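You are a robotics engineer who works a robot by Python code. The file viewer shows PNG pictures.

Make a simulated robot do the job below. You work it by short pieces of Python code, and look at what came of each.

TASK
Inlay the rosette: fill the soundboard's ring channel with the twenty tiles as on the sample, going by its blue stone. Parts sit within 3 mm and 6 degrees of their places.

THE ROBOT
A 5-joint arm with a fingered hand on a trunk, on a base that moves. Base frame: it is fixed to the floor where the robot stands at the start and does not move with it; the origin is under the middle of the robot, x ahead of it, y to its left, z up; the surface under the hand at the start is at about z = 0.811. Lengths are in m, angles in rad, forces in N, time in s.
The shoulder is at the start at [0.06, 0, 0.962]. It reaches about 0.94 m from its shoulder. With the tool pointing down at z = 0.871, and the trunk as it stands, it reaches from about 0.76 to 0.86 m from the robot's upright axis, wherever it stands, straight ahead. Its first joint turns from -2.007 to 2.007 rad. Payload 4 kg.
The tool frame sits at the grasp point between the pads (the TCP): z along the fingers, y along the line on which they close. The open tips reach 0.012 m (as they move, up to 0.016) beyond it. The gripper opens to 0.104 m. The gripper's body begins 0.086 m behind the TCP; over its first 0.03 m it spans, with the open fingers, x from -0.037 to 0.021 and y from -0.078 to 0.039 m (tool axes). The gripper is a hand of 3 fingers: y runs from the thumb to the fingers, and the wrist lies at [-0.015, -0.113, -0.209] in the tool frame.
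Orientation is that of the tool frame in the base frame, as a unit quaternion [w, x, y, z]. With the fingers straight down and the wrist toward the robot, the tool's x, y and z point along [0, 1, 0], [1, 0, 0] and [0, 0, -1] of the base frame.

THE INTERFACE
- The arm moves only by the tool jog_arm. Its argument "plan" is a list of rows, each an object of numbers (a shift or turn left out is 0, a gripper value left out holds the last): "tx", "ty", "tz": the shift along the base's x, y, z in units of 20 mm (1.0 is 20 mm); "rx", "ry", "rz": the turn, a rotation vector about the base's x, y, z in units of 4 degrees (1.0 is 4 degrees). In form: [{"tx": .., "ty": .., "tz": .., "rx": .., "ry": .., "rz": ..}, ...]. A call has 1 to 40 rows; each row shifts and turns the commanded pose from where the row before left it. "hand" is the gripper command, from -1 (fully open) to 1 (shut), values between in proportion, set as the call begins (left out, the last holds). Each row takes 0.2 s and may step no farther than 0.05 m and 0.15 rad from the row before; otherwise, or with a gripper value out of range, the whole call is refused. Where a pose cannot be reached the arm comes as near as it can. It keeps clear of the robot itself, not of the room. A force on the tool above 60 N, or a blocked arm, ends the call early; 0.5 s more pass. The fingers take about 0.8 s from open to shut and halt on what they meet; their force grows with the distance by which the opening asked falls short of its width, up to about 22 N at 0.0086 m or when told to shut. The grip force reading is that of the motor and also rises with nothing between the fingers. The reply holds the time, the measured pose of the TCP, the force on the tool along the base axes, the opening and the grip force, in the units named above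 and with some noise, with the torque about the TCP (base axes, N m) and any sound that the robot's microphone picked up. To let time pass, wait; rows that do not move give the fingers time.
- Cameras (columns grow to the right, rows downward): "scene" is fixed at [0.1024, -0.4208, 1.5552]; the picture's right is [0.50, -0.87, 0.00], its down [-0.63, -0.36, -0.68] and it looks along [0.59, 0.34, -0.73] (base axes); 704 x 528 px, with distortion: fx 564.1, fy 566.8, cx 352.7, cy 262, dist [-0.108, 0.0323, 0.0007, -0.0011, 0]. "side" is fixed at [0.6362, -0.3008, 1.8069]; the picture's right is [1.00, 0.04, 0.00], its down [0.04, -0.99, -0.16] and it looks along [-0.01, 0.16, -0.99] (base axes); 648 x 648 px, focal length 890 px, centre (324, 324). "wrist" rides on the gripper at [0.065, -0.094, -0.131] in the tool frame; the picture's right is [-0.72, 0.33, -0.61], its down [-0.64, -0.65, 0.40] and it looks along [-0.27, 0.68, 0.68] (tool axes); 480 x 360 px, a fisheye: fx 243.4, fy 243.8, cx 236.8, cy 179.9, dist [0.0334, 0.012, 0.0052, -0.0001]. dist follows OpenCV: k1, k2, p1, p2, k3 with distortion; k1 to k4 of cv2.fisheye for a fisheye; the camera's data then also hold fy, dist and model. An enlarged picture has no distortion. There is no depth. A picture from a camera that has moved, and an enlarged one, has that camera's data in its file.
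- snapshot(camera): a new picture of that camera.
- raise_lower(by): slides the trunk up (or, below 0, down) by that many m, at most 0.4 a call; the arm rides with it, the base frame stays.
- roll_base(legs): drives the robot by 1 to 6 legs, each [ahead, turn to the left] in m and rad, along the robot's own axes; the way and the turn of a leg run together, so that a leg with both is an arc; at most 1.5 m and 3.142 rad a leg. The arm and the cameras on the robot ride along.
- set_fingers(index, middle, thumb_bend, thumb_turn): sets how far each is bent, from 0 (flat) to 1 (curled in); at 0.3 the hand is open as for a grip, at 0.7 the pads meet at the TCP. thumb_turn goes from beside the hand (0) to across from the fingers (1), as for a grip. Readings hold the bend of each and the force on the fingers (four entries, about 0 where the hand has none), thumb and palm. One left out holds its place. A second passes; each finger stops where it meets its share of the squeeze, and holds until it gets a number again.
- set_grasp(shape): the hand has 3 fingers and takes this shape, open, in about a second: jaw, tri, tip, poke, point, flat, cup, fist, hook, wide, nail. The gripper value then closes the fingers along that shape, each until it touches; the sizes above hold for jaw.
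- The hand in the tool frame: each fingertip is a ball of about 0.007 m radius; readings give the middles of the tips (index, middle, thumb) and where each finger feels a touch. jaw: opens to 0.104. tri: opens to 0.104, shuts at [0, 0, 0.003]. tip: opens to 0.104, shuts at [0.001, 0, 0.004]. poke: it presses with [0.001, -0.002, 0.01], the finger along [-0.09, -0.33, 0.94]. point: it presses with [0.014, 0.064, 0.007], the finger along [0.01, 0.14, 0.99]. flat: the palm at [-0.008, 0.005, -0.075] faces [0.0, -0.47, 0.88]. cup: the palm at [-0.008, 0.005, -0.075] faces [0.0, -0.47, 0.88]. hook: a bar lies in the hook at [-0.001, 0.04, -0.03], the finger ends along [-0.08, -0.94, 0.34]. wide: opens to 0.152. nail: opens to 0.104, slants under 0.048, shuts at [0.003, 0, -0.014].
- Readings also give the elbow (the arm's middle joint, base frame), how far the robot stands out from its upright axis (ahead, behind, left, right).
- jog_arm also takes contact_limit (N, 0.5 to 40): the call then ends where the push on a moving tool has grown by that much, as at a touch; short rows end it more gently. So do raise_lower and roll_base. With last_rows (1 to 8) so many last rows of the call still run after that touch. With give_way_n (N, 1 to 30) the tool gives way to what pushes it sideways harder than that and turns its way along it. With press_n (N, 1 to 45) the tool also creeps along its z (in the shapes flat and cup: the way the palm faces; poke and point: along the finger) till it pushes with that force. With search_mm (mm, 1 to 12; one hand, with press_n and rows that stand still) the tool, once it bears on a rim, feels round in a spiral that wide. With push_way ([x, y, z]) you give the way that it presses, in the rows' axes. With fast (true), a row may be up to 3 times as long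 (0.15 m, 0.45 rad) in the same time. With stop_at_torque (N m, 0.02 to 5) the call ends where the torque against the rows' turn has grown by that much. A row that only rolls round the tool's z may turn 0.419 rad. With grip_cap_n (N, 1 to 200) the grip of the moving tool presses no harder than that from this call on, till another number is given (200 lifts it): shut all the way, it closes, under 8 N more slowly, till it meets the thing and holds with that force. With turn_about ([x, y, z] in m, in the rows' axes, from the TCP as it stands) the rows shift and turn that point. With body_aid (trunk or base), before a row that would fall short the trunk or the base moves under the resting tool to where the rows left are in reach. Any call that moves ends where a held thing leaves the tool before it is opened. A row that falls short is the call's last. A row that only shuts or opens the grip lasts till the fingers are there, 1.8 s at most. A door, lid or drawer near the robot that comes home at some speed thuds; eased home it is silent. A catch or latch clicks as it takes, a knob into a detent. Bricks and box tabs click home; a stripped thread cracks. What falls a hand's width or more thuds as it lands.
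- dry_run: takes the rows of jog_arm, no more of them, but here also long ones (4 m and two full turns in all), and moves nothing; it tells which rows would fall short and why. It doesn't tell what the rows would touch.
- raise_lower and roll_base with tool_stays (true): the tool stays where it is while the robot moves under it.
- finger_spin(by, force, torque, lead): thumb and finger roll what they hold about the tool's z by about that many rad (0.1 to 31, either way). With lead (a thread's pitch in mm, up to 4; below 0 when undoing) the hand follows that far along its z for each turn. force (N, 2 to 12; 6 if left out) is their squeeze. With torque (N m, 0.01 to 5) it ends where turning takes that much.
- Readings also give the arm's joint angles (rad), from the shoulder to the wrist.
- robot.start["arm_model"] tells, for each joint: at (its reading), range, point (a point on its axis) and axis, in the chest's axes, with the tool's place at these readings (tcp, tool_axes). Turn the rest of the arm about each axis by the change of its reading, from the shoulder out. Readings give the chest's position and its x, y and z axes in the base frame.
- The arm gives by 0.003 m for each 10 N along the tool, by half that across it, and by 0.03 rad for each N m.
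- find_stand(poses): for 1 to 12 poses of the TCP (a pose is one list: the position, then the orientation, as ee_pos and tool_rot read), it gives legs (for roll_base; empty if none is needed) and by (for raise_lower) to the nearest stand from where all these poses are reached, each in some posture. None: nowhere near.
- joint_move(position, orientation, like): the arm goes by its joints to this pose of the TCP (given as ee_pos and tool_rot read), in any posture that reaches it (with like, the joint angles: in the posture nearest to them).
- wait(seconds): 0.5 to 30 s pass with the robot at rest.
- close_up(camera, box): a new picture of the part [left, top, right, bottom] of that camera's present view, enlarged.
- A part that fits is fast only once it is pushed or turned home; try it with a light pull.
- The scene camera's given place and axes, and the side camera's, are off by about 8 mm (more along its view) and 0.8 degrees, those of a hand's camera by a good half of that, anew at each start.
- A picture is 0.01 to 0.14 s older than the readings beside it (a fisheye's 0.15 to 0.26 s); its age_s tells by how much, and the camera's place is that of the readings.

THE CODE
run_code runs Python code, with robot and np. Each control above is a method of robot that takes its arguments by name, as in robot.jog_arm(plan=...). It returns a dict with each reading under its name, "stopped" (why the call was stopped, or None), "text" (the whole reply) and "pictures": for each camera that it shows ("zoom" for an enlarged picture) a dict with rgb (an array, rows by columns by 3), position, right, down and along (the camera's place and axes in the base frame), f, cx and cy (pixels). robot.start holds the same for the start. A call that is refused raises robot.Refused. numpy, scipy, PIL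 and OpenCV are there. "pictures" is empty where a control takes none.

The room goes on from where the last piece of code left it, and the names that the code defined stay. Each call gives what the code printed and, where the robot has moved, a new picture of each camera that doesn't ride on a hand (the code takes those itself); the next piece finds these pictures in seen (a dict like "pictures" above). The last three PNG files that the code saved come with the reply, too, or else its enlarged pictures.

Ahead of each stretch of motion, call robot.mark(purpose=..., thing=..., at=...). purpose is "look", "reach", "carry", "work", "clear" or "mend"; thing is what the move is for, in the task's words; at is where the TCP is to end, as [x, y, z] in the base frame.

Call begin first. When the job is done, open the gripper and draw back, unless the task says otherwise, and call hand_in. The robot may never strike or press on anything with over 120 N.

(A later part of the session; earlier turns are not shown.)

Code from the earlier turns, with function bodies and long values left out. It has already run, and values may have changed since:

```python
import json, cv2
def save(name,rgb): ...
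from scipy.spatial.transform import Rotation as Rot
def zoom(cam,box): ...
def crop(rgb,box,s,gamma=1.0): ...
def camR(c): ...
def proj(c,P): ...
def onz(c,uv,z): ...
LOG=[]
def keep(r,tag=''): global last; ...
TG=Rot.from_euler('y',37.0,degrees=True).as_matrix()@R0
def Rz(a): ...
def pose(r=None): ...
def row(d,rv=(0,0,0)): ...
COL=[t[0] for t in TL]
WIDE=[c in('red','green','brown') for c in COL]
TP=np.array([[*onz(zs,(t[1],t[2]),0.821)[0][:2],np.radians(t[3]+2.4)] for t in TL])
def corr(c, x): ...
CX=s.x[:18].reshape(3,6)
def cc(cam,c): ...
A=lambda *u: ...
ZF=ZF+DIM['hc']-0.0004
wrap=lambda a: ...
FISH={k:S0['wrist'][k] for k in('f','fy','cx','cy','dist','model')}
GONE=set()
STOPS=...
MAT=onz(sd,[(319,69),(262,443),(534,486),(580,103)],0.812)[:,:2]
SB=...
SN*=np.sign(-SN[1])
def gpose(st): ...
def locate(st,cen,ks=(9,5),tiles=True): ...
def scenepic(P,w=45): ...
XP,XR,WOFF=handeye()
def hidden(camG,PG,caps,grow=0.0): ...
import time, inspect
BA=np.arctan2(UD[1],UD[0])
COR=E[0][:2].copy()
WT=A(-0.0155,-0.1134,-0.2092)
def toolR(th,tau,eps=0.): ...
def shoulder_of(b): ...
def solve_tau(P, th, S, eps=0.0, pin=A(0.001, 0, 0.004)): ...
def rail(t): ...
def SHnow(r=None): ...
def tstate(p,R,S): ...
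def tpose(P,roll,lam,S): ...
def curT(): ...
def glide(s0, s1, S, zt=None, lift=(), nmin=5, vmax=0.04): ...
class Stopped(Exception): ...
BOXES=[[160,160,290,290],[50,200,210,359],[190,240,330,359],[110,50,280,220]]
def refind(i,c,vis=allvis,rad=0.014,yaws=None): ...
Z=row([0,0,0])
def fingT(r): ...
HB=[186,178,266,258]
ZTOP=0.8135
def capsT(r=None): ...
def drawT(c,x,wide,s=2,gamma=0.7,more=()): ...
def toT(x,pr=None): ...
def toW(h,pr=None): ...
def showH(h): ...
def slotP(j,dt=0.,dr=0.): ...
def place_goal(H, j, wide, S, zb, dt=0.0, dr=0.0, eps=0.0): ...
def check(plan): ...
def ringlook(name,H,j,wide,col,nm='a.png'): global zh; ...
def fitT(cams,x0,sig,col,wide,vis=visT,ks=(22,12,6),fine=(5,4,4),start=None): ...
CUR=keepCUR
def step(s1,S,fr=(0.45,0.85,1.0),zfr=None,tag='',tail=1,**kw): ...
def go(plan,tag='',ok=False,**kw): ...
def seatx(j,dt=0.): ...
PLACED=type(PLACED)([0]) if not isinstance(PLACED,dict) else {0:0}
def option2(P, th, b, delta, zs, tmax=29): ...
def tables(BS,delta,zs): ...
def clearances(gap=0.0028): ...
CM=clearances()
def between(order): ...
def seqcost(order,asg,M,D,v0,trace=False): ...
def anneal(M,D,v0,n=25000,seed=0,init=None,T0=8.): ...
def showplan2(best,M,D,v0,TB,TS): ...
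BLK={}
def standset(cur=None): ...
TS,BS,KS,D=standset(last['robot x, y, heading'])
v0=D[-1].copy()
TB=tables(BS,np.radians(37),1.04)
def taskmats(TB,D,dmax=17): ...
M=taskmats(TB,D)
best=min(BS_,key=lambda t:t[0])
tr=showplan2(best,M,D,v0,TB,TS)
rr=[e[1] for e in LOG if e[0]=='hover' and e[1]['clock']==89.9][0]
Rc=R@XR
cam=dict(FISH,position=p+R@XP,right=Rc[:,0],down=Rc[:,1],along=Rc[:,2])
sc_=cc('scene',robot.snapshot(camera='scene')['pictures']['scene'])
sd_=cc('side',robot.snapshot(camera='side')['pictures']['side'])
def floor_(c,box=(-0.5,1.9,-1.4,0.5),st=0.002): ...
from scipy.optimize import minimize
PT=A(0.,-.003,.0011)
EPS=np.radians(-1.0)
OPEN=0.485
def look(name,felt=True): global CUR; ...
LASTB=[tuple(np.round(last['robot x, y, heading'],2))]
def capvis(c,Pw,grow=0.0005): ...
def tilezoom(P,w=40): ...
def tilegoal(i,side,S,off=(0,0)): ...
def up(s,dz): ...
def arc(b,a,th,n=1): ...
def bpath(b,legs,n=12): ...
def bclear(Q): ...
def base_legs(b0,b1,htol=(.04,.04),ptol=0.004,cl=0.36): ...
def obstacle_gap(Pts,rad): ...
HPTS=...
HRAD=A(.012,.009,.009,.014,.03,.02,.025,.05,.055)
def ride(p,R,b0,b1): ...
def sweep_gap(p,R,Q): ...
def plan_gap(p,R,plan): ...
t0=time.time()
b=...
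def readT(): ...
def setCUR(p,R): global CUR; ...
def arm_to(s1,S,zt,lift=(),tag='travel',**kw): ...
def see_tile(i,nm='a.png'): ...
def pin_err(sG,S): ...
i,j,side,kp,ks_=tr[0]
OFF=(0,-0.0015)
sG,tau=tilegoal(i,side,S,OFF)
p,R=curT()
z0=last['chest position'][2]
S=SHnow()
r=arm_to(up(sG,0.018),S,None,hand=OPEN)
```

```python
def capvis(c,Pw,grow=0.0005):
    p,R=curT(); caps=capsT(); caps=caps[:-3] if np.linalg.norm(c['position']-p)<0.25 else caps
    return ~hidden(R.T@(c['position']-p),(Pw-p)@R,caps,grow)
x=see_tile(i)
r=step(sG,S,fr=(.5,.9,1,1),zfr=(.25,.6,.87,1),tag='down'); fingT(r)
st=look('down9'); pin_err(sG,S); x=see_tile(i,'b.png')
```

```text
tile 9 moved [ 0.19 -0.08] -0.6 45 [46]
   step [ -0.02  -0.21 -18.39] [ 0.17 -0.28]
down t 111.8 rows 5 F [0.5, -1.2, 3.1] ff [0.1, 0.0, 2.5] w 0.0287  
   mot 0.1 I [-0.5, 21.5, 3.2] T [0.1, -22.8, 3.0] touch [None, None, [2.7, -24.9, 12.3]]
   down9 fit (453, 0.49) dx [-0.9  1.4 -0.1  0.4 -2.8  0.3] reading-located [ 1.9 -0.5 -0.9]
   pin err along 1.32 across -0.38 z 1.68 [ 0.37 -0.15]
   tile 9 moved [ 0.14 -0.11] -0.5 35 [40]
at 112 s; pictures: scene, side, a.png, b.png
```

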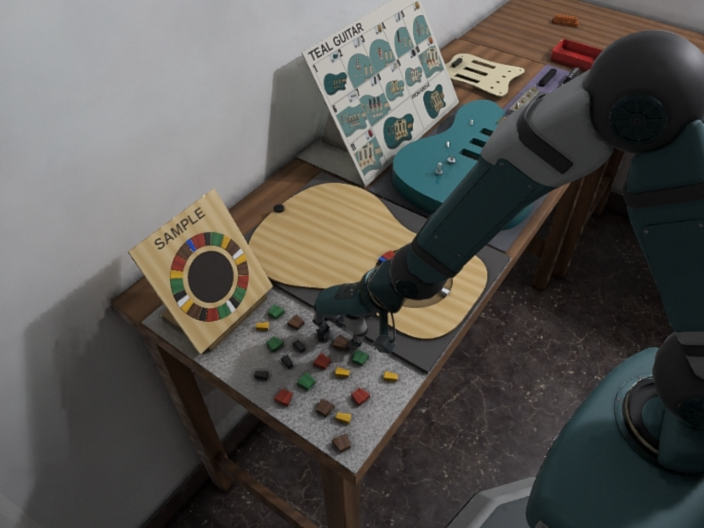

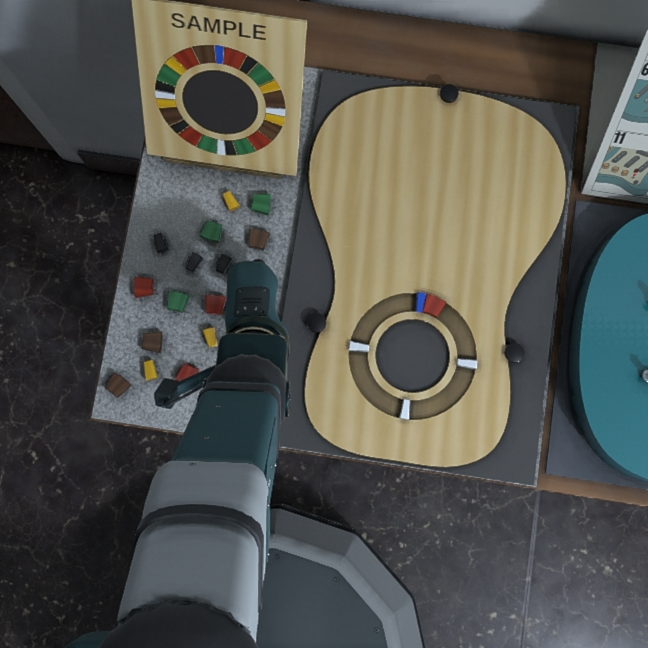

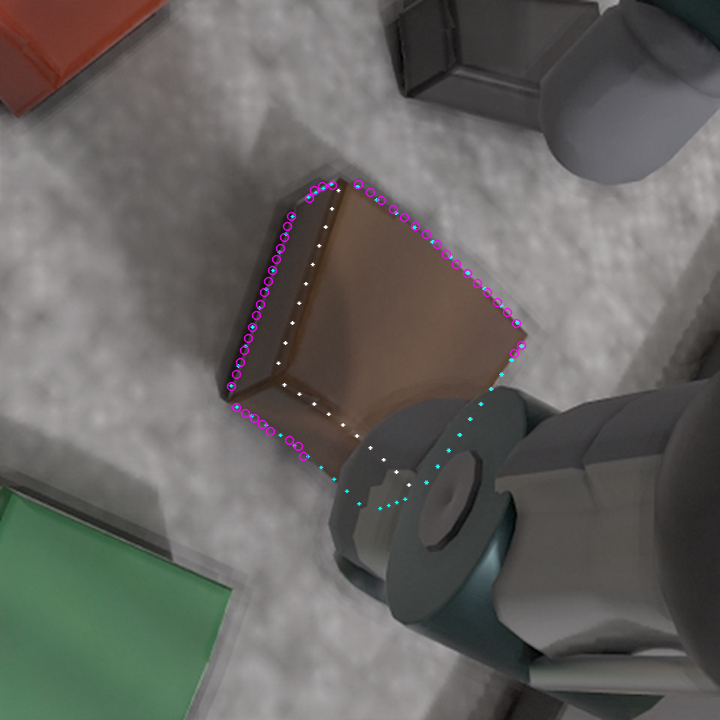

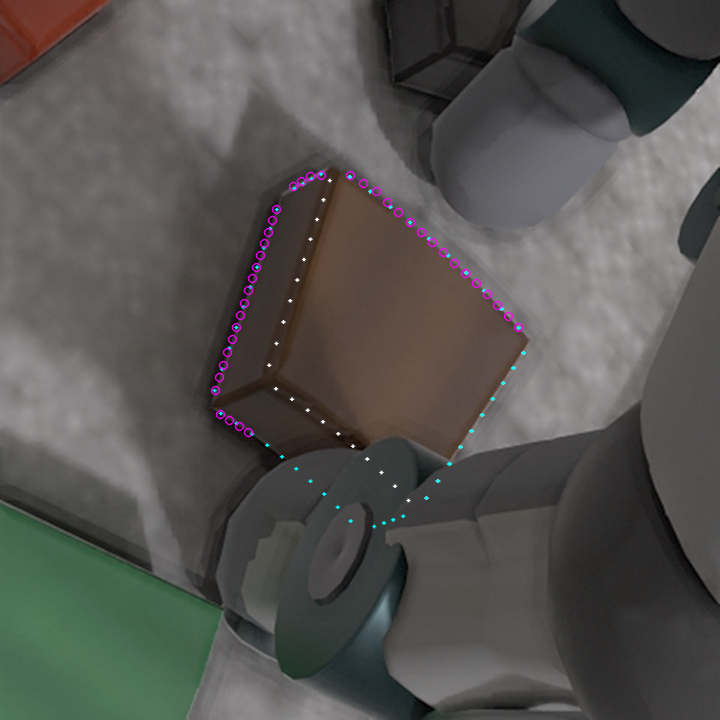

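```python
TP[i]=[x[0],x[1],x[3]]
def hzoom(): return corr(zoom('wrist',HB),CX[2]+STOPS[-1]['dx'])
def shut(i):
    r=go([Z,Z,Z],'shut',hand=1,grip_cap_n=5); fingT(r); look('shut%d'%i); c=hzoom()
    x=fitT([c],np.r_[TP[i][:2],ZTOP,TP[i][2],0,0],np.array([.003,.003,.0001,.1,.005,.005]),COL[i],WIDE[i],ks=(36,22,12,6)); Ha=toT(x)
    print('   on felt',showH(Ha),fitT.info['inl'],fitT.info['n']); save('a.png',drawT(c,x,WIDE[i],1.5)); return Ha
def inhand(i,Ha,nm='b.png',sg=(.001,.001,.0003,.05,.02,.02)):
    c=hzoom(); x=fitT([c],toW(Ha),np.array(sg),COL[i],WIDE[i]); H=toT(x)
    print('   held',showH(H),fitT.info['inl'],fitT.info['n'],'bias',fitT.info['bias']); save(nm,drawT(c,x,WIDE[i],1.5)); return H
Ha=shut(i); GONE.add(i)
robot.mark(purpose='carry',thing='brown tile',at=[*slotP(j)[:2],0.827])
r=go([row([0,0,d]) for d in(.008,.012,.014,.008)]+[Z],'lift'); fingT(r); look('lift9'); H=inhand(i,Ha)
```

```text
shut t 113.5 rows 3 F [0.0, -1.1, 4.4] ff [4.4, 0.0, 7.7] w 0.0157  
   mot 5.1 I [1.0, 13.8, 4.1] T [0.2, -17.5, 3.3] touch [[1.1, 8.9, 5.1], None, [0.6, -16.7, 8.2]]
   shut9 fit (447, 0.46) dx [-1.7  0.7 -0.1  0.5 -2.9  0.3] reading-located [ 1.9 -0.5 -1. ]
   on felt ([2.04, -3.23, 2.77], [0.7, 1.7, -4.2]) 34 [38]
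lift t 114.7 rows 5 F [0.0, 0.3, 0.1] ff [4.1, 0.1, 4.2] w 0.0157  
   mot 4.8 I [1.2, 15.7, 4.2] T [0.0, -17.2, 2.7] touch [[0.9, 9.1, 5.9], None, [-0.2, -10.7, 3.9]]
   lift9 fit (598, 0.46) dx [ 0.4  0.4  0.4 -0.9 -2.7  2.1] reading-located [ 0.9 -2.5  1.2]
   held ([2.25, -3.15, 2.77], [3.5, 1.6, -3.9]) 35 [39] bias -0.48
at 115 s; pictures: scene, side, a.png, b.png
```

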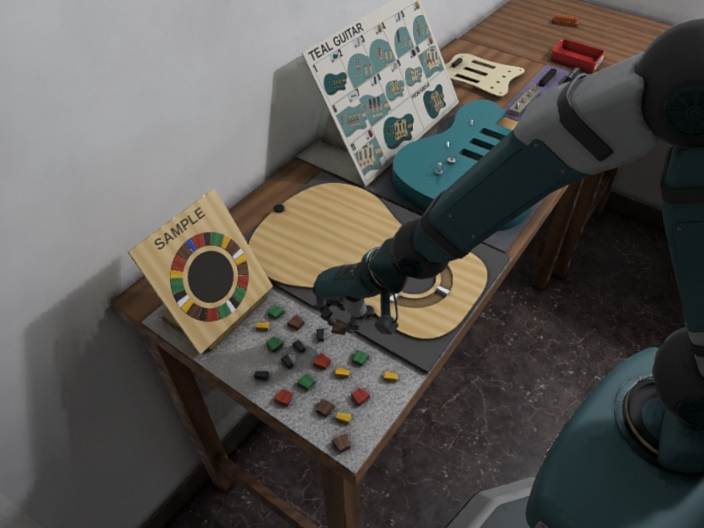

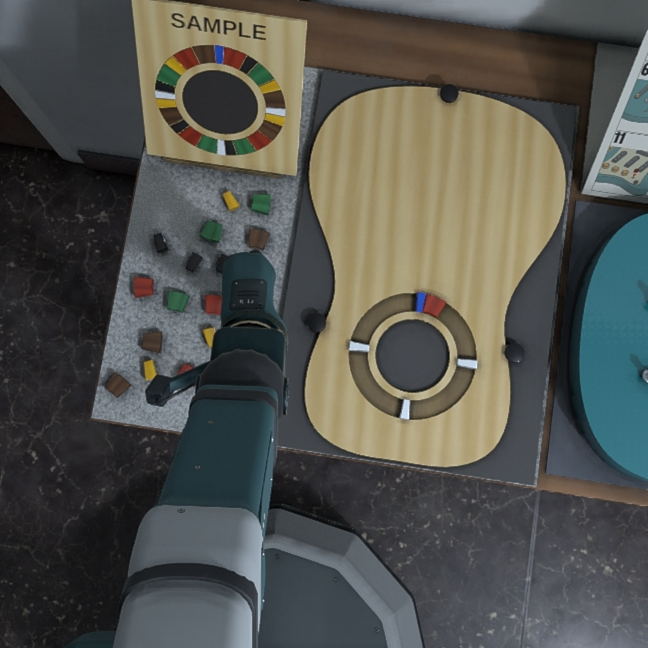

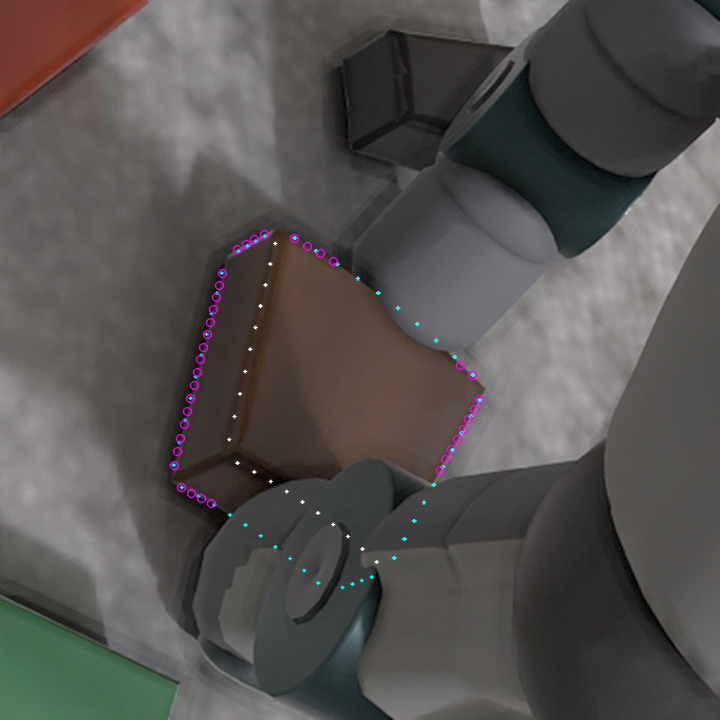

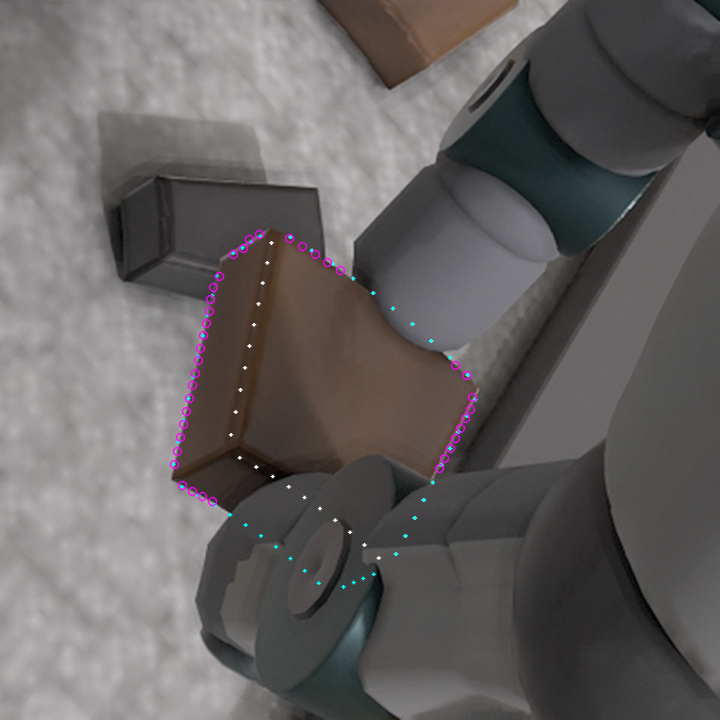

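```python
PT=A(0.,-.003,.0028); EPS=0.
def plan_transfer(goalfn,b1,zc=0.857):
    b0=np.array(last['robot x, y, heading']); S0=SHnow(); p,R=curT(); s0=tstate(p,R,S0)
    legs=base_legs(b0,b1); Q=bpath(b0,legs,16); S1=shoulder_of(Q[-1]); S1[2]=S0[2]
    sT=goalfn(S1); sTu=(np.r_[sT[0][:2],zc],sT[1],sT[2]); out={}
    # A: drive as it is (lifted), arm afterwards
    pa=p+[0,0,max(0,zc-s0[0][2])]; g,W_=sweep_gap(pa,R,Q); pe,Re=ride(pa,R,Q[0],Q[-1]); pl,_=glide(tstate(pe,Re,S1),sT,S1,zt=zc-.005)
    out['A']=dict(gap=min(g,plan_gap(pe,Re,pl)),path=np.linalg.norm(np.diff(W_,axis=0),axis=1).sum()+np.linalg.norm(pe-sT[0]),W=W_)
    # B: arm first, so that the drive brings the hand over the target
    pb,Rb=ride(*tpose(*sTu,S1),Q[-1],Q[0]); sB=tstate(pb,Rb,S0); pl,_=glide(s0,sB,S0,zt=zc); g,W_=sweep_gap(pb,Rb,Q)
    out['B']=dict(gap=min(g,plan_gap(p,R,pl)),path=np.linalg.norm(np.diff(W_,axis=0),axis=1).sum()+np.linalg.norm(pb-p),W=W_,s=sB)
    print('legs',legs.round(3).tolist(),'end',Q[-1].round(3))
    for k,o in out.items(): print('  ',k,'gap %.3f path %.2f'%(o['gap'],o['path']),'from',o['W'][0,:2].round(2),'to',o['W'][-1,:2].round(2),'x',o['W'][:,0].min().round(2),o['W'][:,0].max().round(2),'y',o['W'][:,1].min().round(2),o['W'][:,1].max().round(2))
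    return legs,out
def drive(legs):
    b0=np.array(last['robot x, y, heading']); p,R=curT(); want=bpath(b0,legs)[-1]; t0=last['clock']
    r=keep(robot.roll_base(legs=[[float(a),float(b)] for a,b in legs]),'drive'); b1=np.array(r['robot x, y, heading'])
    print('drive %.1f s'%(r['clock']-t0),b1,'off',((b1-want)*[1000,1000,57.3]).round(1),'ff',[r['finger forces'][k] for k in(0,4)],r['stopped'] or '')
    setCUR(*ride(p,R,b0,b1))
    if r['stopped']: raise Stopped(r['stopped'])
    return r
DT=0.001
gf=lambda S_:place_goal(H,j,WIDE[i],S_,0.008,dt=DT)[0]
legs,out=plan_transfer(gf,BS[ks_])
```

```text
legs [[-0.138, -0.655], [0.242, -0.3]] end [ 0.689 -0.651  0.347]
   A gap -0.014 path 1.12 from [ 0.55 -0.12] to [ 1.12 -0.34] x 0.55 1.12 y -0.34 -0.12
   B gap 0.121 path 1.10 from [ 0.13 -0.31] to [ 0.72 -0.11] x 0.13 0.72 y -0.31 -0.11
at 115 s; pictures: none, as the robot has not moved
```

```python
p0,R0_=curT(); t0=last['clock']
r=keep(robot.roll_base(legs=[[float(a),float(b)] for a,b in legs],tool_stays=True),'drive'); print(r['clock']-t0); print(r['text'])
p,R=pose(r); print('moved',((p-p0)*1000).round(1),np.degrees(Rot.from_matrix(R@R0_.T).as_rotvec()).round(1))
```

```text
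2.8999999999999915
clock: 117.6
ee_pos: [0.5705, -0.1282, 0.8575]
tool_rot: [0.017, -0.004, 1.0, 0.007]
wrist_force: [-0.1, 1.3, -0.1]
wrist_torque: [0.0, 0.04, 0.01]
grip_width: 0.0
finger_force: 5.2
shape: tip
bend: [0.68, 0.97, 0.7, 1.0]
finger forces: [0.0, 0.1, 0.0, 0.0, 0.1, 0.0]
fingertips: [[0.0014, 0.004, 0.0033], [-0.0086, -0.003, -0.0529], [-0.0001, -0.0059, 0.0037]]
joint angles: [-0.367, 0.36, 0.0, 2.201, 0.0, -0.079, -0.054]
elbow: [0.5737, -0.4655, 1.3433]
trunk travel left (down, up): [-0.549, 0.441]
robot x, y, heading: [0.5468, -0.6774, 1.17]
stands out: [0.564, 0.286, 0.326, 0.326]
chest position: [0.5439, -0.6784, 1.0373]
chest axes: [[0.3892, 0.9212, 0.0], [-0.9212, 0.3892, -0.0001], [-0.0001, 0.0001, 1.0]]
stops so far: 2, the hardest at 61 N
stopped in leg 1: the held thing left the tool; the commanded pose is now the measured one
moved [21.9 -3.5  1.9] [-0.1 -0.3 -2.3]
at 118 s; pictures: scene, side
```

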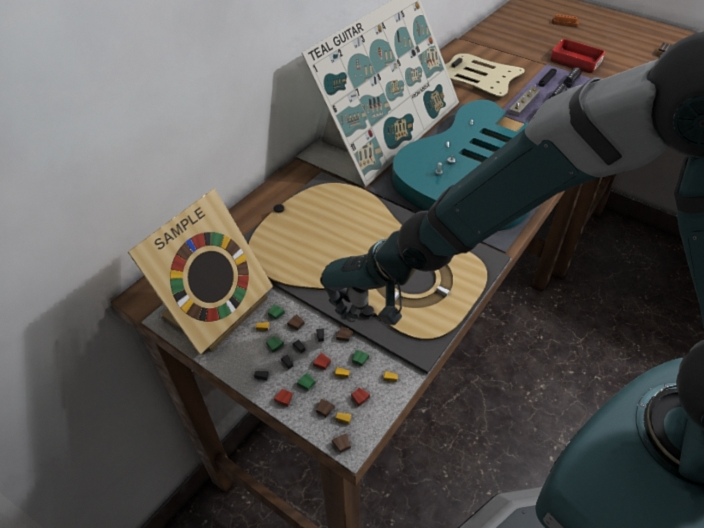

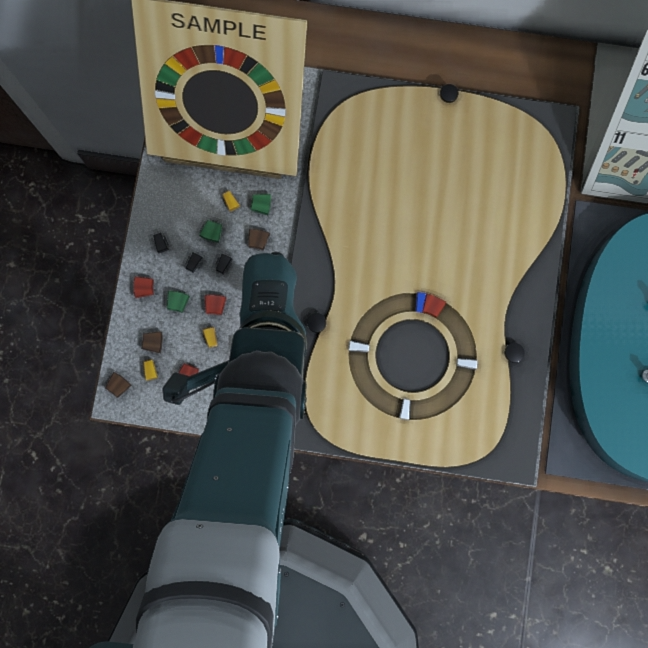

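```python
setCUR(*pose(last)); st=look('dropped9')
c=cc('scene',scenepic(A(0.565,-0.115,ZF),30)); save('a.png',crop(c['rgb'],[0,0,704,525],1.3,0.6))
w=robot.snapshot(camera='wrist')['pictures']['wrist']; save('b.png',crop(w['rgb'],[100,130,340,330],4,0.7))
save('c.png',crop(zoom('wrist',HB)['rgb'],[0,0,480,480],1.6,0.6))
```

```text
dropped9 fit (548, 0.43) dx [-1.   0.2 -0.2  0.5 -4.8  0.4] reading-located [ 1.3 -2.8 -0.3]
at 118 s; pictures: a.png, b.png, c.png
```

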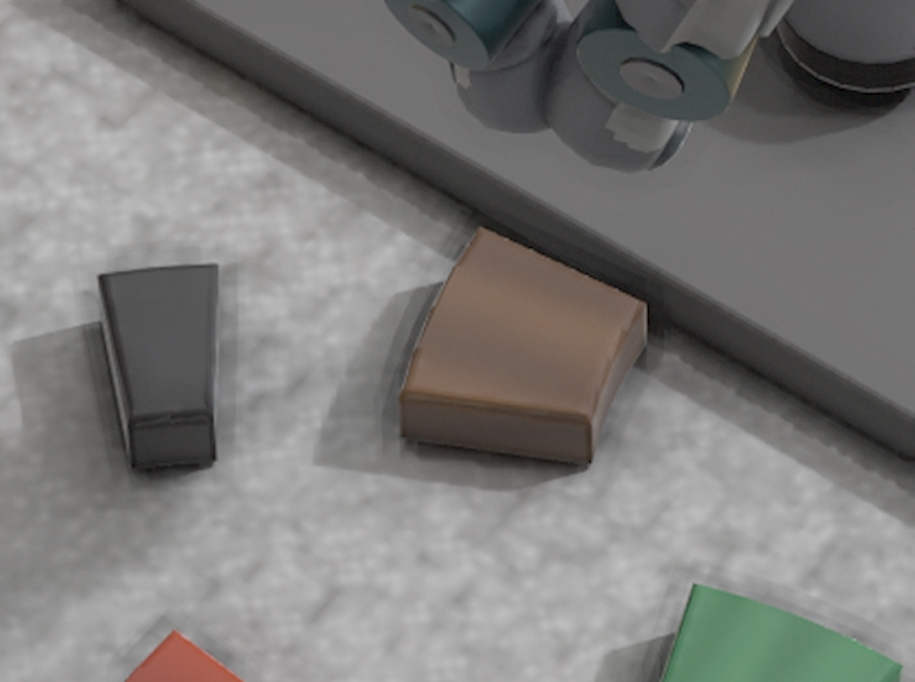

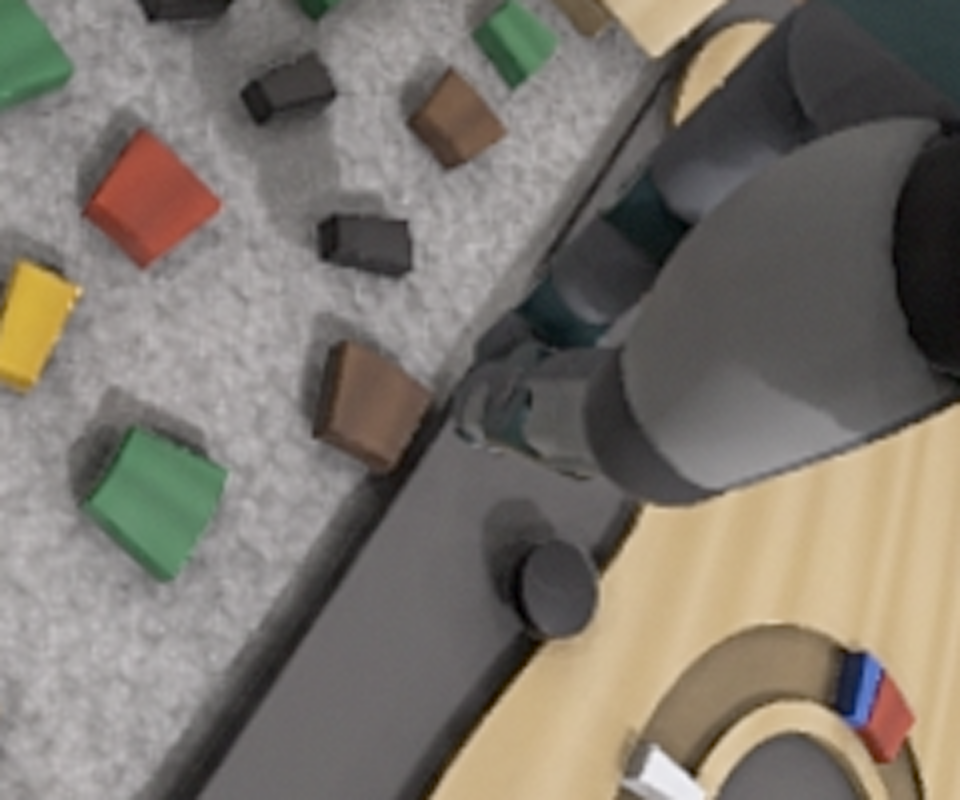

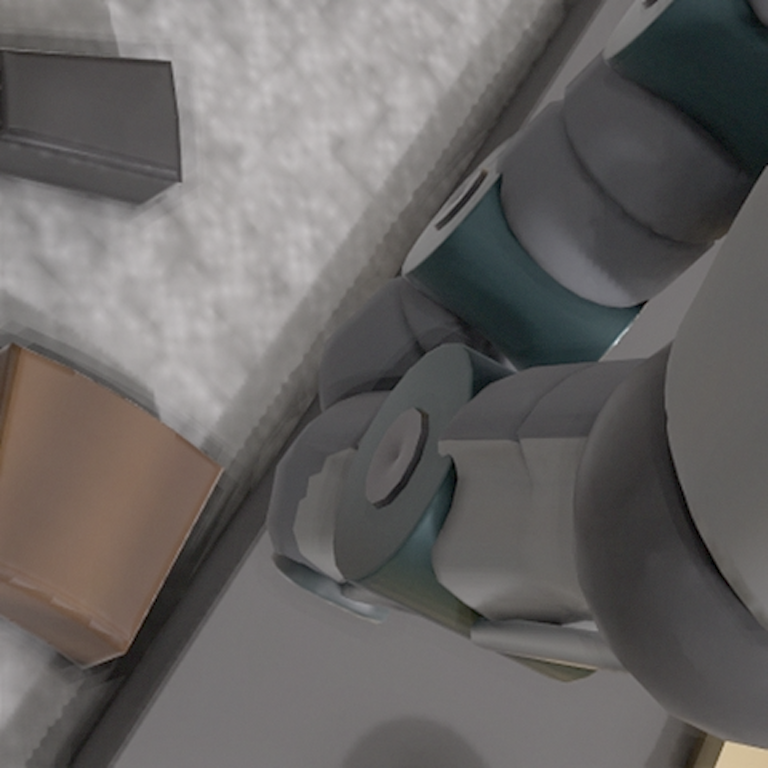

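```python
GONE.discard(9); TP[9]=[0.562,-0.121,np.radians(107)]
x_,ob=refind(9,c,yaws=np.radians([90,107,125])); TP[9]=[x_[0],x_[1],wrap(x_[3])]
x=see_tile(9); TP[9]=[x[0],x[1],x[3]]; print(TP[9],np.degrees(TP[9][2]))
for s in (1,-1):
    b_=TP[9][:2]+s*.0215*A(np.cos(TP[9][2]),np.sin(TP[9][2])); e=MAT[0]-MAT[1]; print('ball to mat',(np.cross(np.r_[e,0],np.r_[b_-MAT[1],0])[2]/np.linalg.norm(e)-.007).round(4))
def replan(cur,n=25000,init=None,seeds=2,fixed=None):
    global TS,BS,KS,D,v0,TB,M,CM,BLK,tr,best
    TS,BS,KS,D=standset(cur); tcur=TCUR[0]; dd=abs(TS-tcur); D[-1]=2.5+dd/0.22+1.5*(KS==1)+1.0*(TS*tcur<0); D[-1,-1]=0; TS[-1]=tcur; v0=D[-1].copy()
    TB=tables(BS,np.radians(37),SHnow()[2]); CM=clearances(0.0035); BLK={}
    for a,k in zip(*np.where(CM<1.0)):
        if a not in GONE: BLK.setdefault(int(a),[]).append(int(k))
    M=taskmats(TB,D)
    if init: init=([j for j in init[1] if j not in PLACED],{j:i for j,i in init[2].items() if j not in PLACED})
    c=[anneal(M,D,v0,n=n,seed=s) for s in range(seeds)]+([anneal(M,D,v0,n=n,init=init,T0=2.)] if init else [])
    best=min(c,key=lambda t:t[0]); print([round(b[0],1) for b in c]); tr=showplan2(best,M,D,v0,TB,TS); print([(int(KS[t[3]]),int(KS[t[4]])) for t in tr])
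TCUR=[0.21]; CM=clearances(0.0035); print([(int(a),int(k),round(float(CM[a,k]),1)) for a,k in zip(*np.where(CM<2.5))])
replan(last['robot x, y, heading'],init=best)
```

```text
tile 9 [ 0.5646 -0.1242] 98.6 25 44 moved [ 2.6 -3.2]
   tile 9 moved [-0.07 -0.05] 0.8 66 [69]
[ 0.5645 -0.1242  1.7355] 99.43663710980456
ball to mat 0.0117
ball to mat 0.0006
[(2, 13, -1.7), (4, 12, -1.2), (7, 13, 2.3), (13, 2, -0.1), (14, 10, -4.9)]
[356.9, 356.0, 351.6]
cost 351.6 moves 15 dist 9.84
 tile  6 green  slot 10 side 0  t  0.21 tau   15  -> t  0.24 tau   10F
 tile  9 brown  slot 19 side 0  t  0.24 tau   -3  -> t  0.24 tau  -13 
 tile 15 yellow slot  5 side 0  t  0.24 tau   -4  -> t -0.72 tau    7 
 tile  3 red    slot 11 side 1  t -0.09 tau   -5  -> t -0.09 tau   -4 
 tile 17 black  slot 12 side 0  t -0.09 tau    4  -> t -0.09 tau   12F
 tile  2 red    slot 18 side 0  t -0.09 tau  -16  -> t  0.33 tau  -20 
 tile  8 brown  slot  6 side 0  t  0.33 tau   17  -> t -0.72 tau   19 
 tile 10 brown  slot  4 side 0  t -0.72 tau   -5  -> t -0.72 tau   -8 
 tile  1 red    slot  7 side 1  t -0.72 tau   -2  -> t  0.60 tau  -10 
 tile 13 yellow slot  3 side 0  t  0.60 tau   19  -> t  0.03 tau   22 
 tile 14 yellow slot 17 side 0  t  0.03 tau  -13F -> t  0.54 tau  -15 
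 tile 12 yellow slot 14 side 1  t  0.54 tau   -0  -> t -0.48 tau    9 
 tile 19 black  slot  1 side 0  t -0.48 tau   -7  -> t -0.18 tau  -11 
 tile  5 green  slot  8 side 1  t -0.18 tau  -10  -> t  0.36 tau  -14 
 tile 16 black  slot  9 side 1  t  0.36 tau    3  -> t  0.36 tau   -2 
 tile 11 brown  slot 13 side 1  t  0.36 tau   -6  -> t -0.48 tau   -4 
 tile  7 green  slot 16 side 1  t -0.48 tau   16F -> t -0.72 tau   23 
 tile  4 green  slot  2 side 0  t -0.72 tau   12  -> t  0.00 tau    8 
 tile 18 black  slot 15 side 1  t  0.00 tau    9F -> t -0.69 tau   10 
[(2, 0), (0, 0), (0, 0), (0, 0), (0, 0), (0, 0), (0, 0), (0, 0), (0, 1), (1, 0), (0, 1), (1, 0), (0, 0), (0, 1), (1, 1), (1, 0), (0, 0), (0, 0), (0, 0)]
at 118 s; pictures: a.png
```

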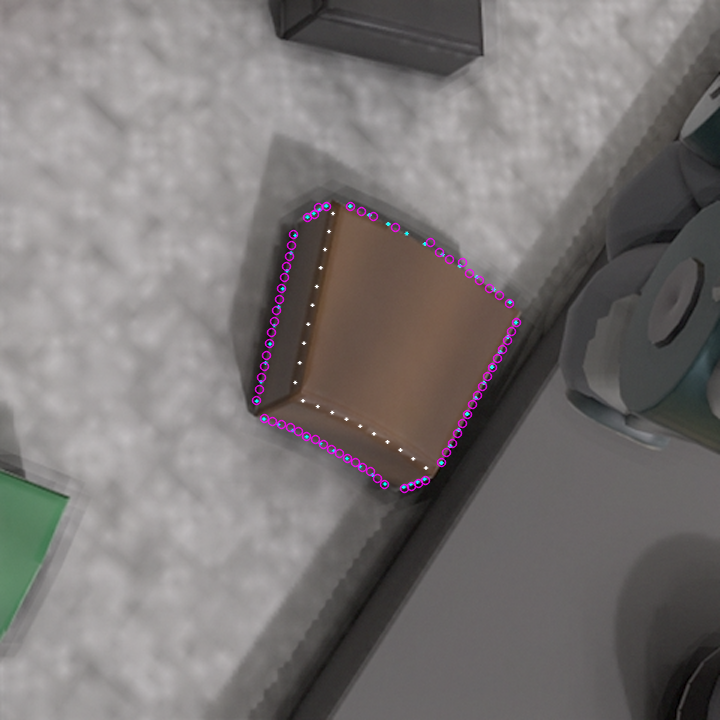

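```python
b1=rail(0.36)+[0,0,np.radians(28)]; legs=base_legs(last['robot x, y, heading'],b1); print(legs.round(3))
robot.mark(purpose='mend',thing='brown tile',at=[*TP[9][:2],0.816])
p0,R0_=curT(); t0=last['clock']
r=keep(robot.roll_base(legs=[[float(a),float(b)] for a,b in legs],tool_stays=True),'drive'); print(r['clock']-t0); print(r['text'])
p,R=pose(r); print('moved',((p-p0)*1000).round(1),np.degrees(Rot.from_matrix(R@R0_.T).as_rotvec()).round(1)); print(b1)
print(robot.dry_run(plan=[row([0,0,0.0002])])['text'])
```

```text
[[-0.094 -0.629]
 [ 0.224 -0.193]]
4.0
clock: 121.6
ee_pos: [0.5678, -0.1276, 0.8574]
tool_rot: [0.02, -0.002, 1.0, 0.008]
wrist_force: [0.7, -0.2, -0.2]
wrist_torque: [-0.01, -0.01, 0.05]
grip_width: 0.0
finger_force: 5.1
shape: tip
bend: [0.69, 0.93, 0.7, 1.0]
finger forces: [0.0, 0.0, 0.1, 0.0, 0.0, 0.0]
fingertips: [[0.002, 0.0032, 0.0047], [-0.009, -0.0041, -0.0469], [-0.0001, -0.0081, 0.0043]]
joint angles: [-0.723, 0.48, 0.0, 1.995, 0.0, 0.007, -0.065]
elbow: [0.5643, -0.4918, 1.3212]
trunk travel left (down, up): [-0.549, 0.441]
robot x, y, heading: [0.5103, -0.7259, 0.8]
stands out: [0.511, 0.286, 0.42, 0.326]
chest position: [0.513, -0.724, 1.0371]
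chest axes: [[0.695, 0.719, 0.0], [-0.719, 0.695, -0.0002], [-0.0002, 0.0001, 1.0]]
stops so far: 2, the hardest at 61 N
cut short: leg 1
moved [-1.4 -2.2 -0.4] [ 0.1 -0.5 -0.2]
[ 0.6926 -0.6547  0.3874]
every row is in reach
fingertips at the last pose, as now bent (base frame): [[0.566, -0.125, 0.853], [0.575, -0.132, 0.904], [0.568, -0.136, 0.853]]
at 122 s; pictures: scene, side
```

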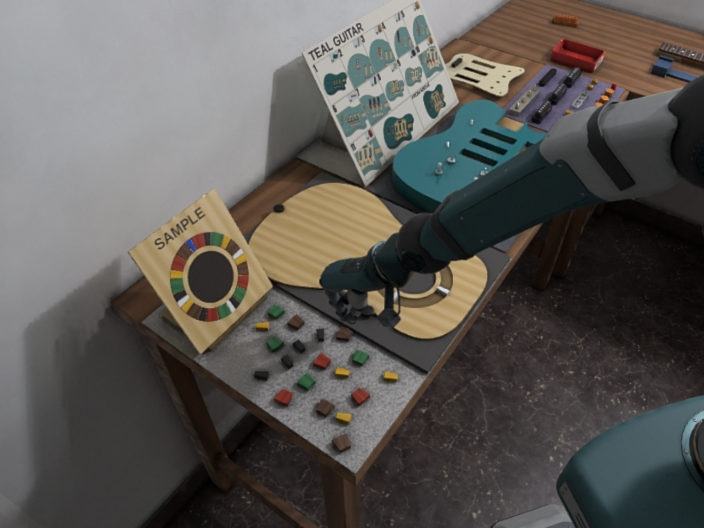

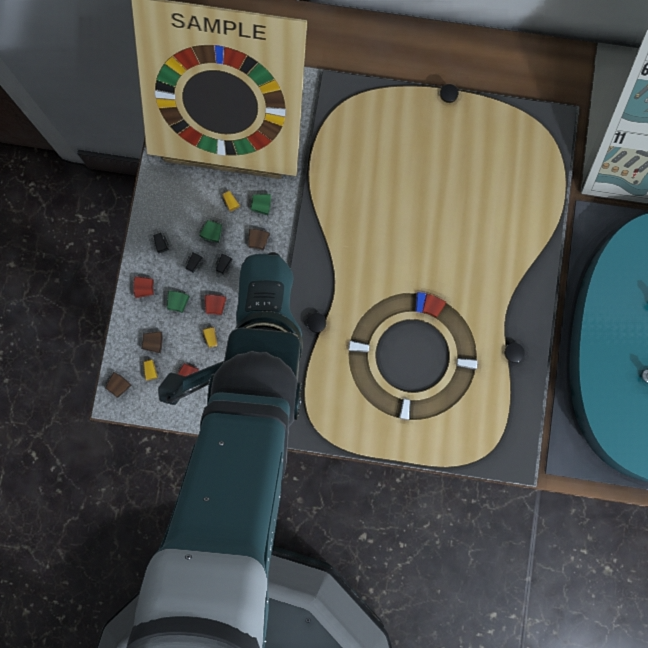

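```python
p,R=pose(last); setCUR(p-[.0013,-.0025,-.0003],R)
b0=np.array(last['robot x, y, heading']); legs=np.array([[0.131,-0.2]]); Q=bpath(b0,legs); print(Q[-1],bclear(Q)[0].min(),sweep_gap(*curT(),Q)[0])
assert sweep_gap(*curT(),Q)[0]>0.01
i,j,side=9,19,0; OFF=(0,0.001)
r=drive(legs); S=SHnow(); sG,tau=tilegoal(i,side,S,OFF); print(np.degrees(tau))
robot.mark(purpose='mend',thing='brown tile',at=tpose(*sG,S)[0].tolist())
r=arm_to(up(sG,0.018),S,None,hand=0.48,ok=False); fingT(r)
st=look('hover9'); pin_err(sG,S); x=see_tile(i)
```

```text
[ 0.6103 -0.6416  0.6   ] 0.3603111508528199 0.08615305178295146
drive 3.4 s [ 0.6091 -0.637   0.613 ] off [-1.2  4.6  0.7] ff [0.0, 0.0] 
0.07634432139914317
travel t 127.1 rows 9 F [0.0, -0.6, 0.4] ff [0.0, 0.1, 0.0] w 0.0277  
   mot 0.0 I [0.0, 19.7, 3.8] T [0.1, -22.1, 2.1] touch -
   hover9 fit (505, 0.52) dx [-0.6  1.4  0.5  0.4 -2.2  0.8] reading-located [-0.1 -1.   0.1]
   pin err along -6.22 across -5.38 z 18.53 [ 0.07 -0.26]
   tile 9 moved [-0.01  0.05] -0.6 56 [59]
at 127 s; pictures: scene, side, a.png
```

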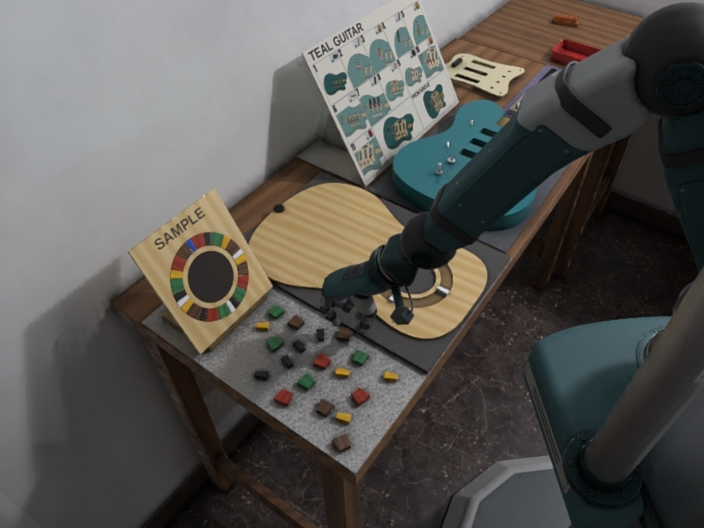

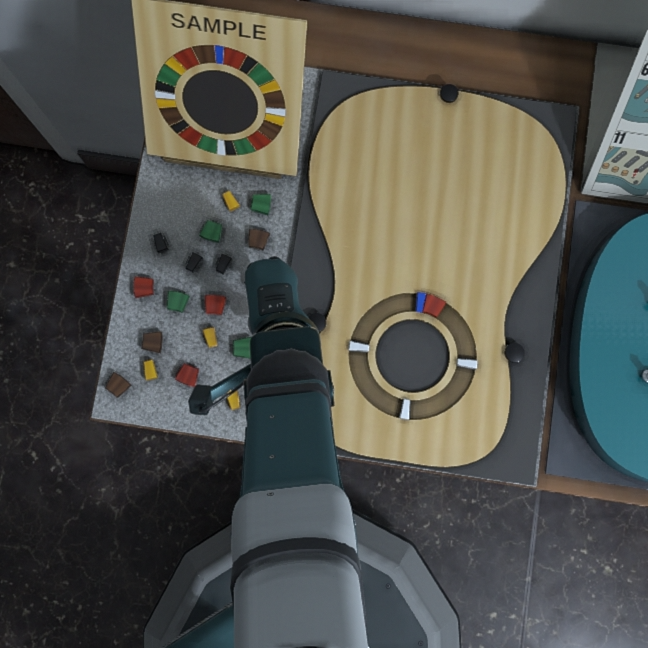

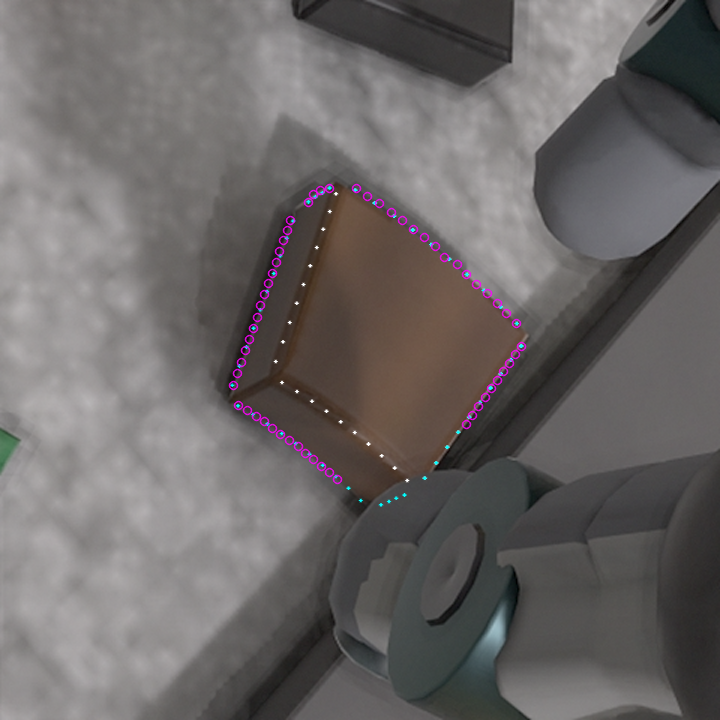

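```python
def basenow(r=None):
    r=r or last; return A(r['chest position'][0],r['chest position'][1],np.arctan2(r['chest axes'][0][1],r['chest axes'][0][0]))
for e in LOG[-3:]: print(e[0],e[1]['robot x, y, heading'],basenow(e[1]).round(4),e[1]['ee_pos'])
EPS=np.radians(0.7); S=SHnow(); sG,tau=tilegoal(i,side,S,OFF); sG=up(sG,-0.0007)
r=step(sG,S,fr=(.55,.95,1,1),zfr=(.12,.42,.8,1),tag='down'); fingT(r)
st=look('down9'); pin_err(sG,S); x=see_tile(i,'b.png')
```

```text
drive [0.5103, -0.7259, 0.8] [ 0.513  -0.724   0.8024] [0.5678, -0.1276, 0.8574]
drive [0.6091, -0.637, 0.613] [ 0.6137 -0.6398  0.6089] [0.7802, -0.0644, 0.8583]
travel [0.6091, -0.637, 0.613] [ 0.6141 -0.6391  0.6089] [0.5692, -0.1277, 0.8349]
   step [ -6.27   5.31 -19.23] [-0.08 -0.44]
down t 128.3 rows 5 F [-0.1, -0.2, 0.6] ff [2.0, 0.0, 0.0] w 0.0279  
   mot 0.0 I [0.0, 19.7, 3.8] T [0.1, -22.1, 2.1] touch [[3.6, 20.7, 12.4], None, None]
   down9 fit (437, 0.54) dx [-1.7 -0.4 -1.2 -0.8 -3.2  0.6] reading-located [ 3.3 -1.  -1. ]
   pin err along 0.71 across 2.53 z 0.74 [-0.2  -0.05]
   tile 9 moved [-0.3   0.32] 0.2 24 [29]
at 128 s; pictures: scene, side, b.png
```

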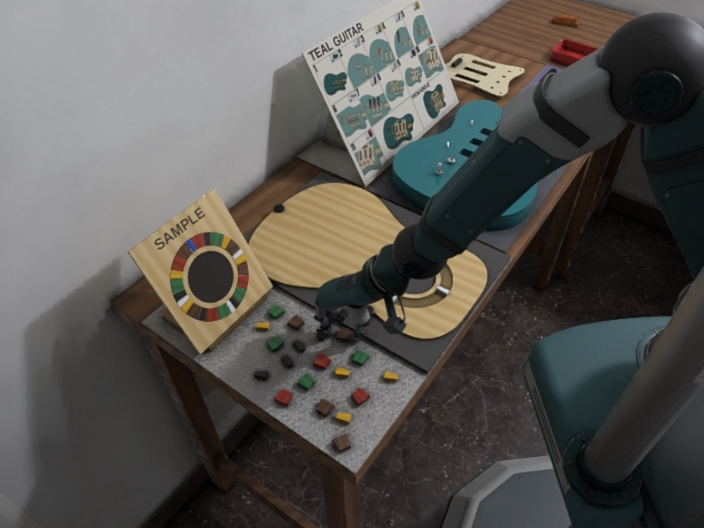

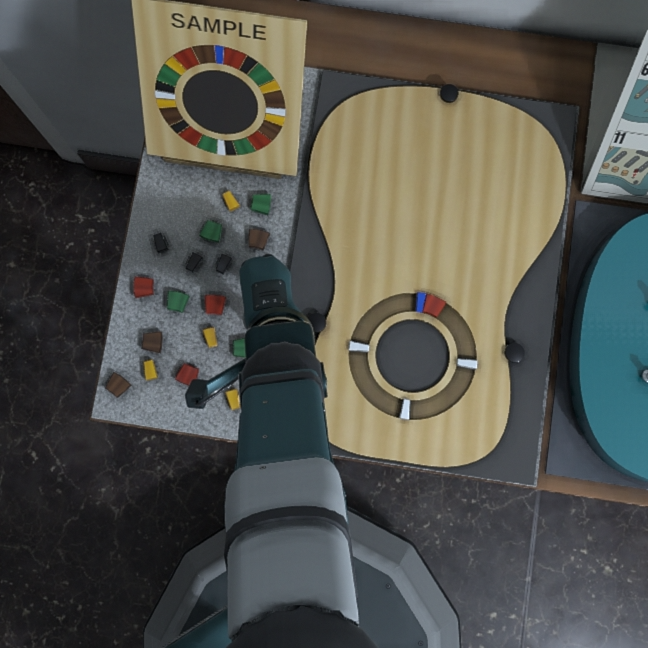

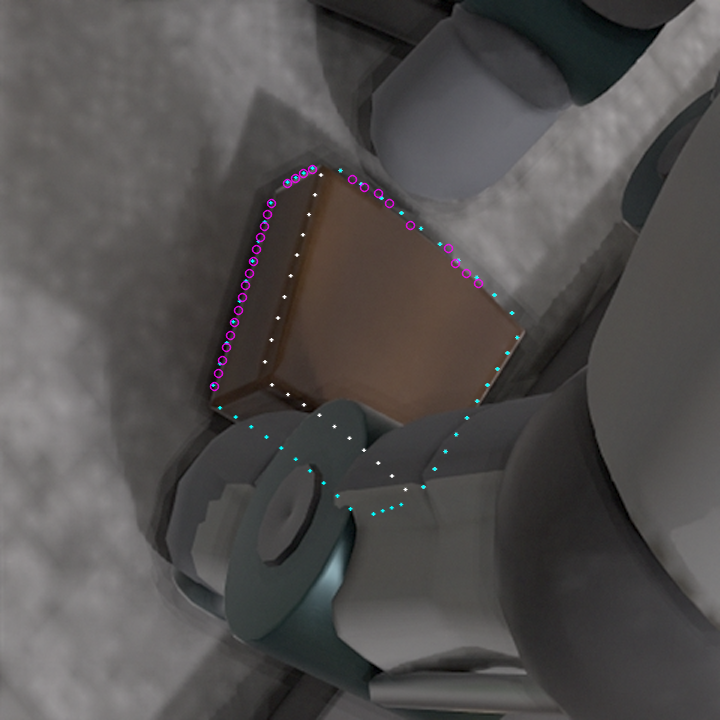

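```python
TP[i]=[TP[i][0],TP[i][1],TP[i][2]]
sG,tau=tilegoal(i,side,S,(0,0.0005)); s0=tstate(*curT(),S); s1=(np.r_[sG[0][:2],s0[0][2]],s0[1],s0[2])
r=step(s1,S,fr=(1,),tag='centre'); fingT(r)
st=look('c9'); pin_err(sG,S); print(r['ee_pos'],r['joint angles'],r['chest position'])
r=keep(robot.wait(seconds=0.5),'wait'); st=look('c9w'); pin_err(sG,S); print(r['ee_pos'],r['joint angles'],r['chest position']); x=see_tile(i)
```

```text
step [ 3.11 -0.2   0.  ] [0. 0.]
centre t 129.2 rows 2 F [-0.7, 0.9, 3.5] ff [3.7, 0.1, 0.0] w 0.0258  
   mot 0.0 I [0.0, 19.7, 3.8] T [0.1, -22.1, 2.1] touch [[2.4, 22.3, 13.6], None, None]
   c9 fit (465, 0.58) dx [-2.5 -0.9 -0.6 -0.1 -2.9  1.7] reading-located [ 1.7 -1.6 -0.2]
   pin err along 0.11 across 0.73 z -0.25 [-0.07  0.18]
[0.5645, -0.123, 0.8158] [-1.131, 0.461, 0.0, 2.203, 0.0, -0.161, 0.003] [0.6142, -0.6394, 1.0361]
   c9w fit (464, 0.59) dx [-2.  -0.1 -0.1  0.4 -2.7  1.4] reading-located [ 1.4 -1.6 -0.7]
   pin err along -0.04 across 0.63 z -0.01 [-0.07  0.2 ]
[0.5643, -0.1231, 0.8156] [-1.131, 0.461, 0.0, 2.204, 0.0, -0.161, 0.003] [0.6141, -0.6393, 1.0361]
   tile 9 moved [-0.26  0.02] 0.6 33 [35]
at 130 s; pictures: scene, side, a.png
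```

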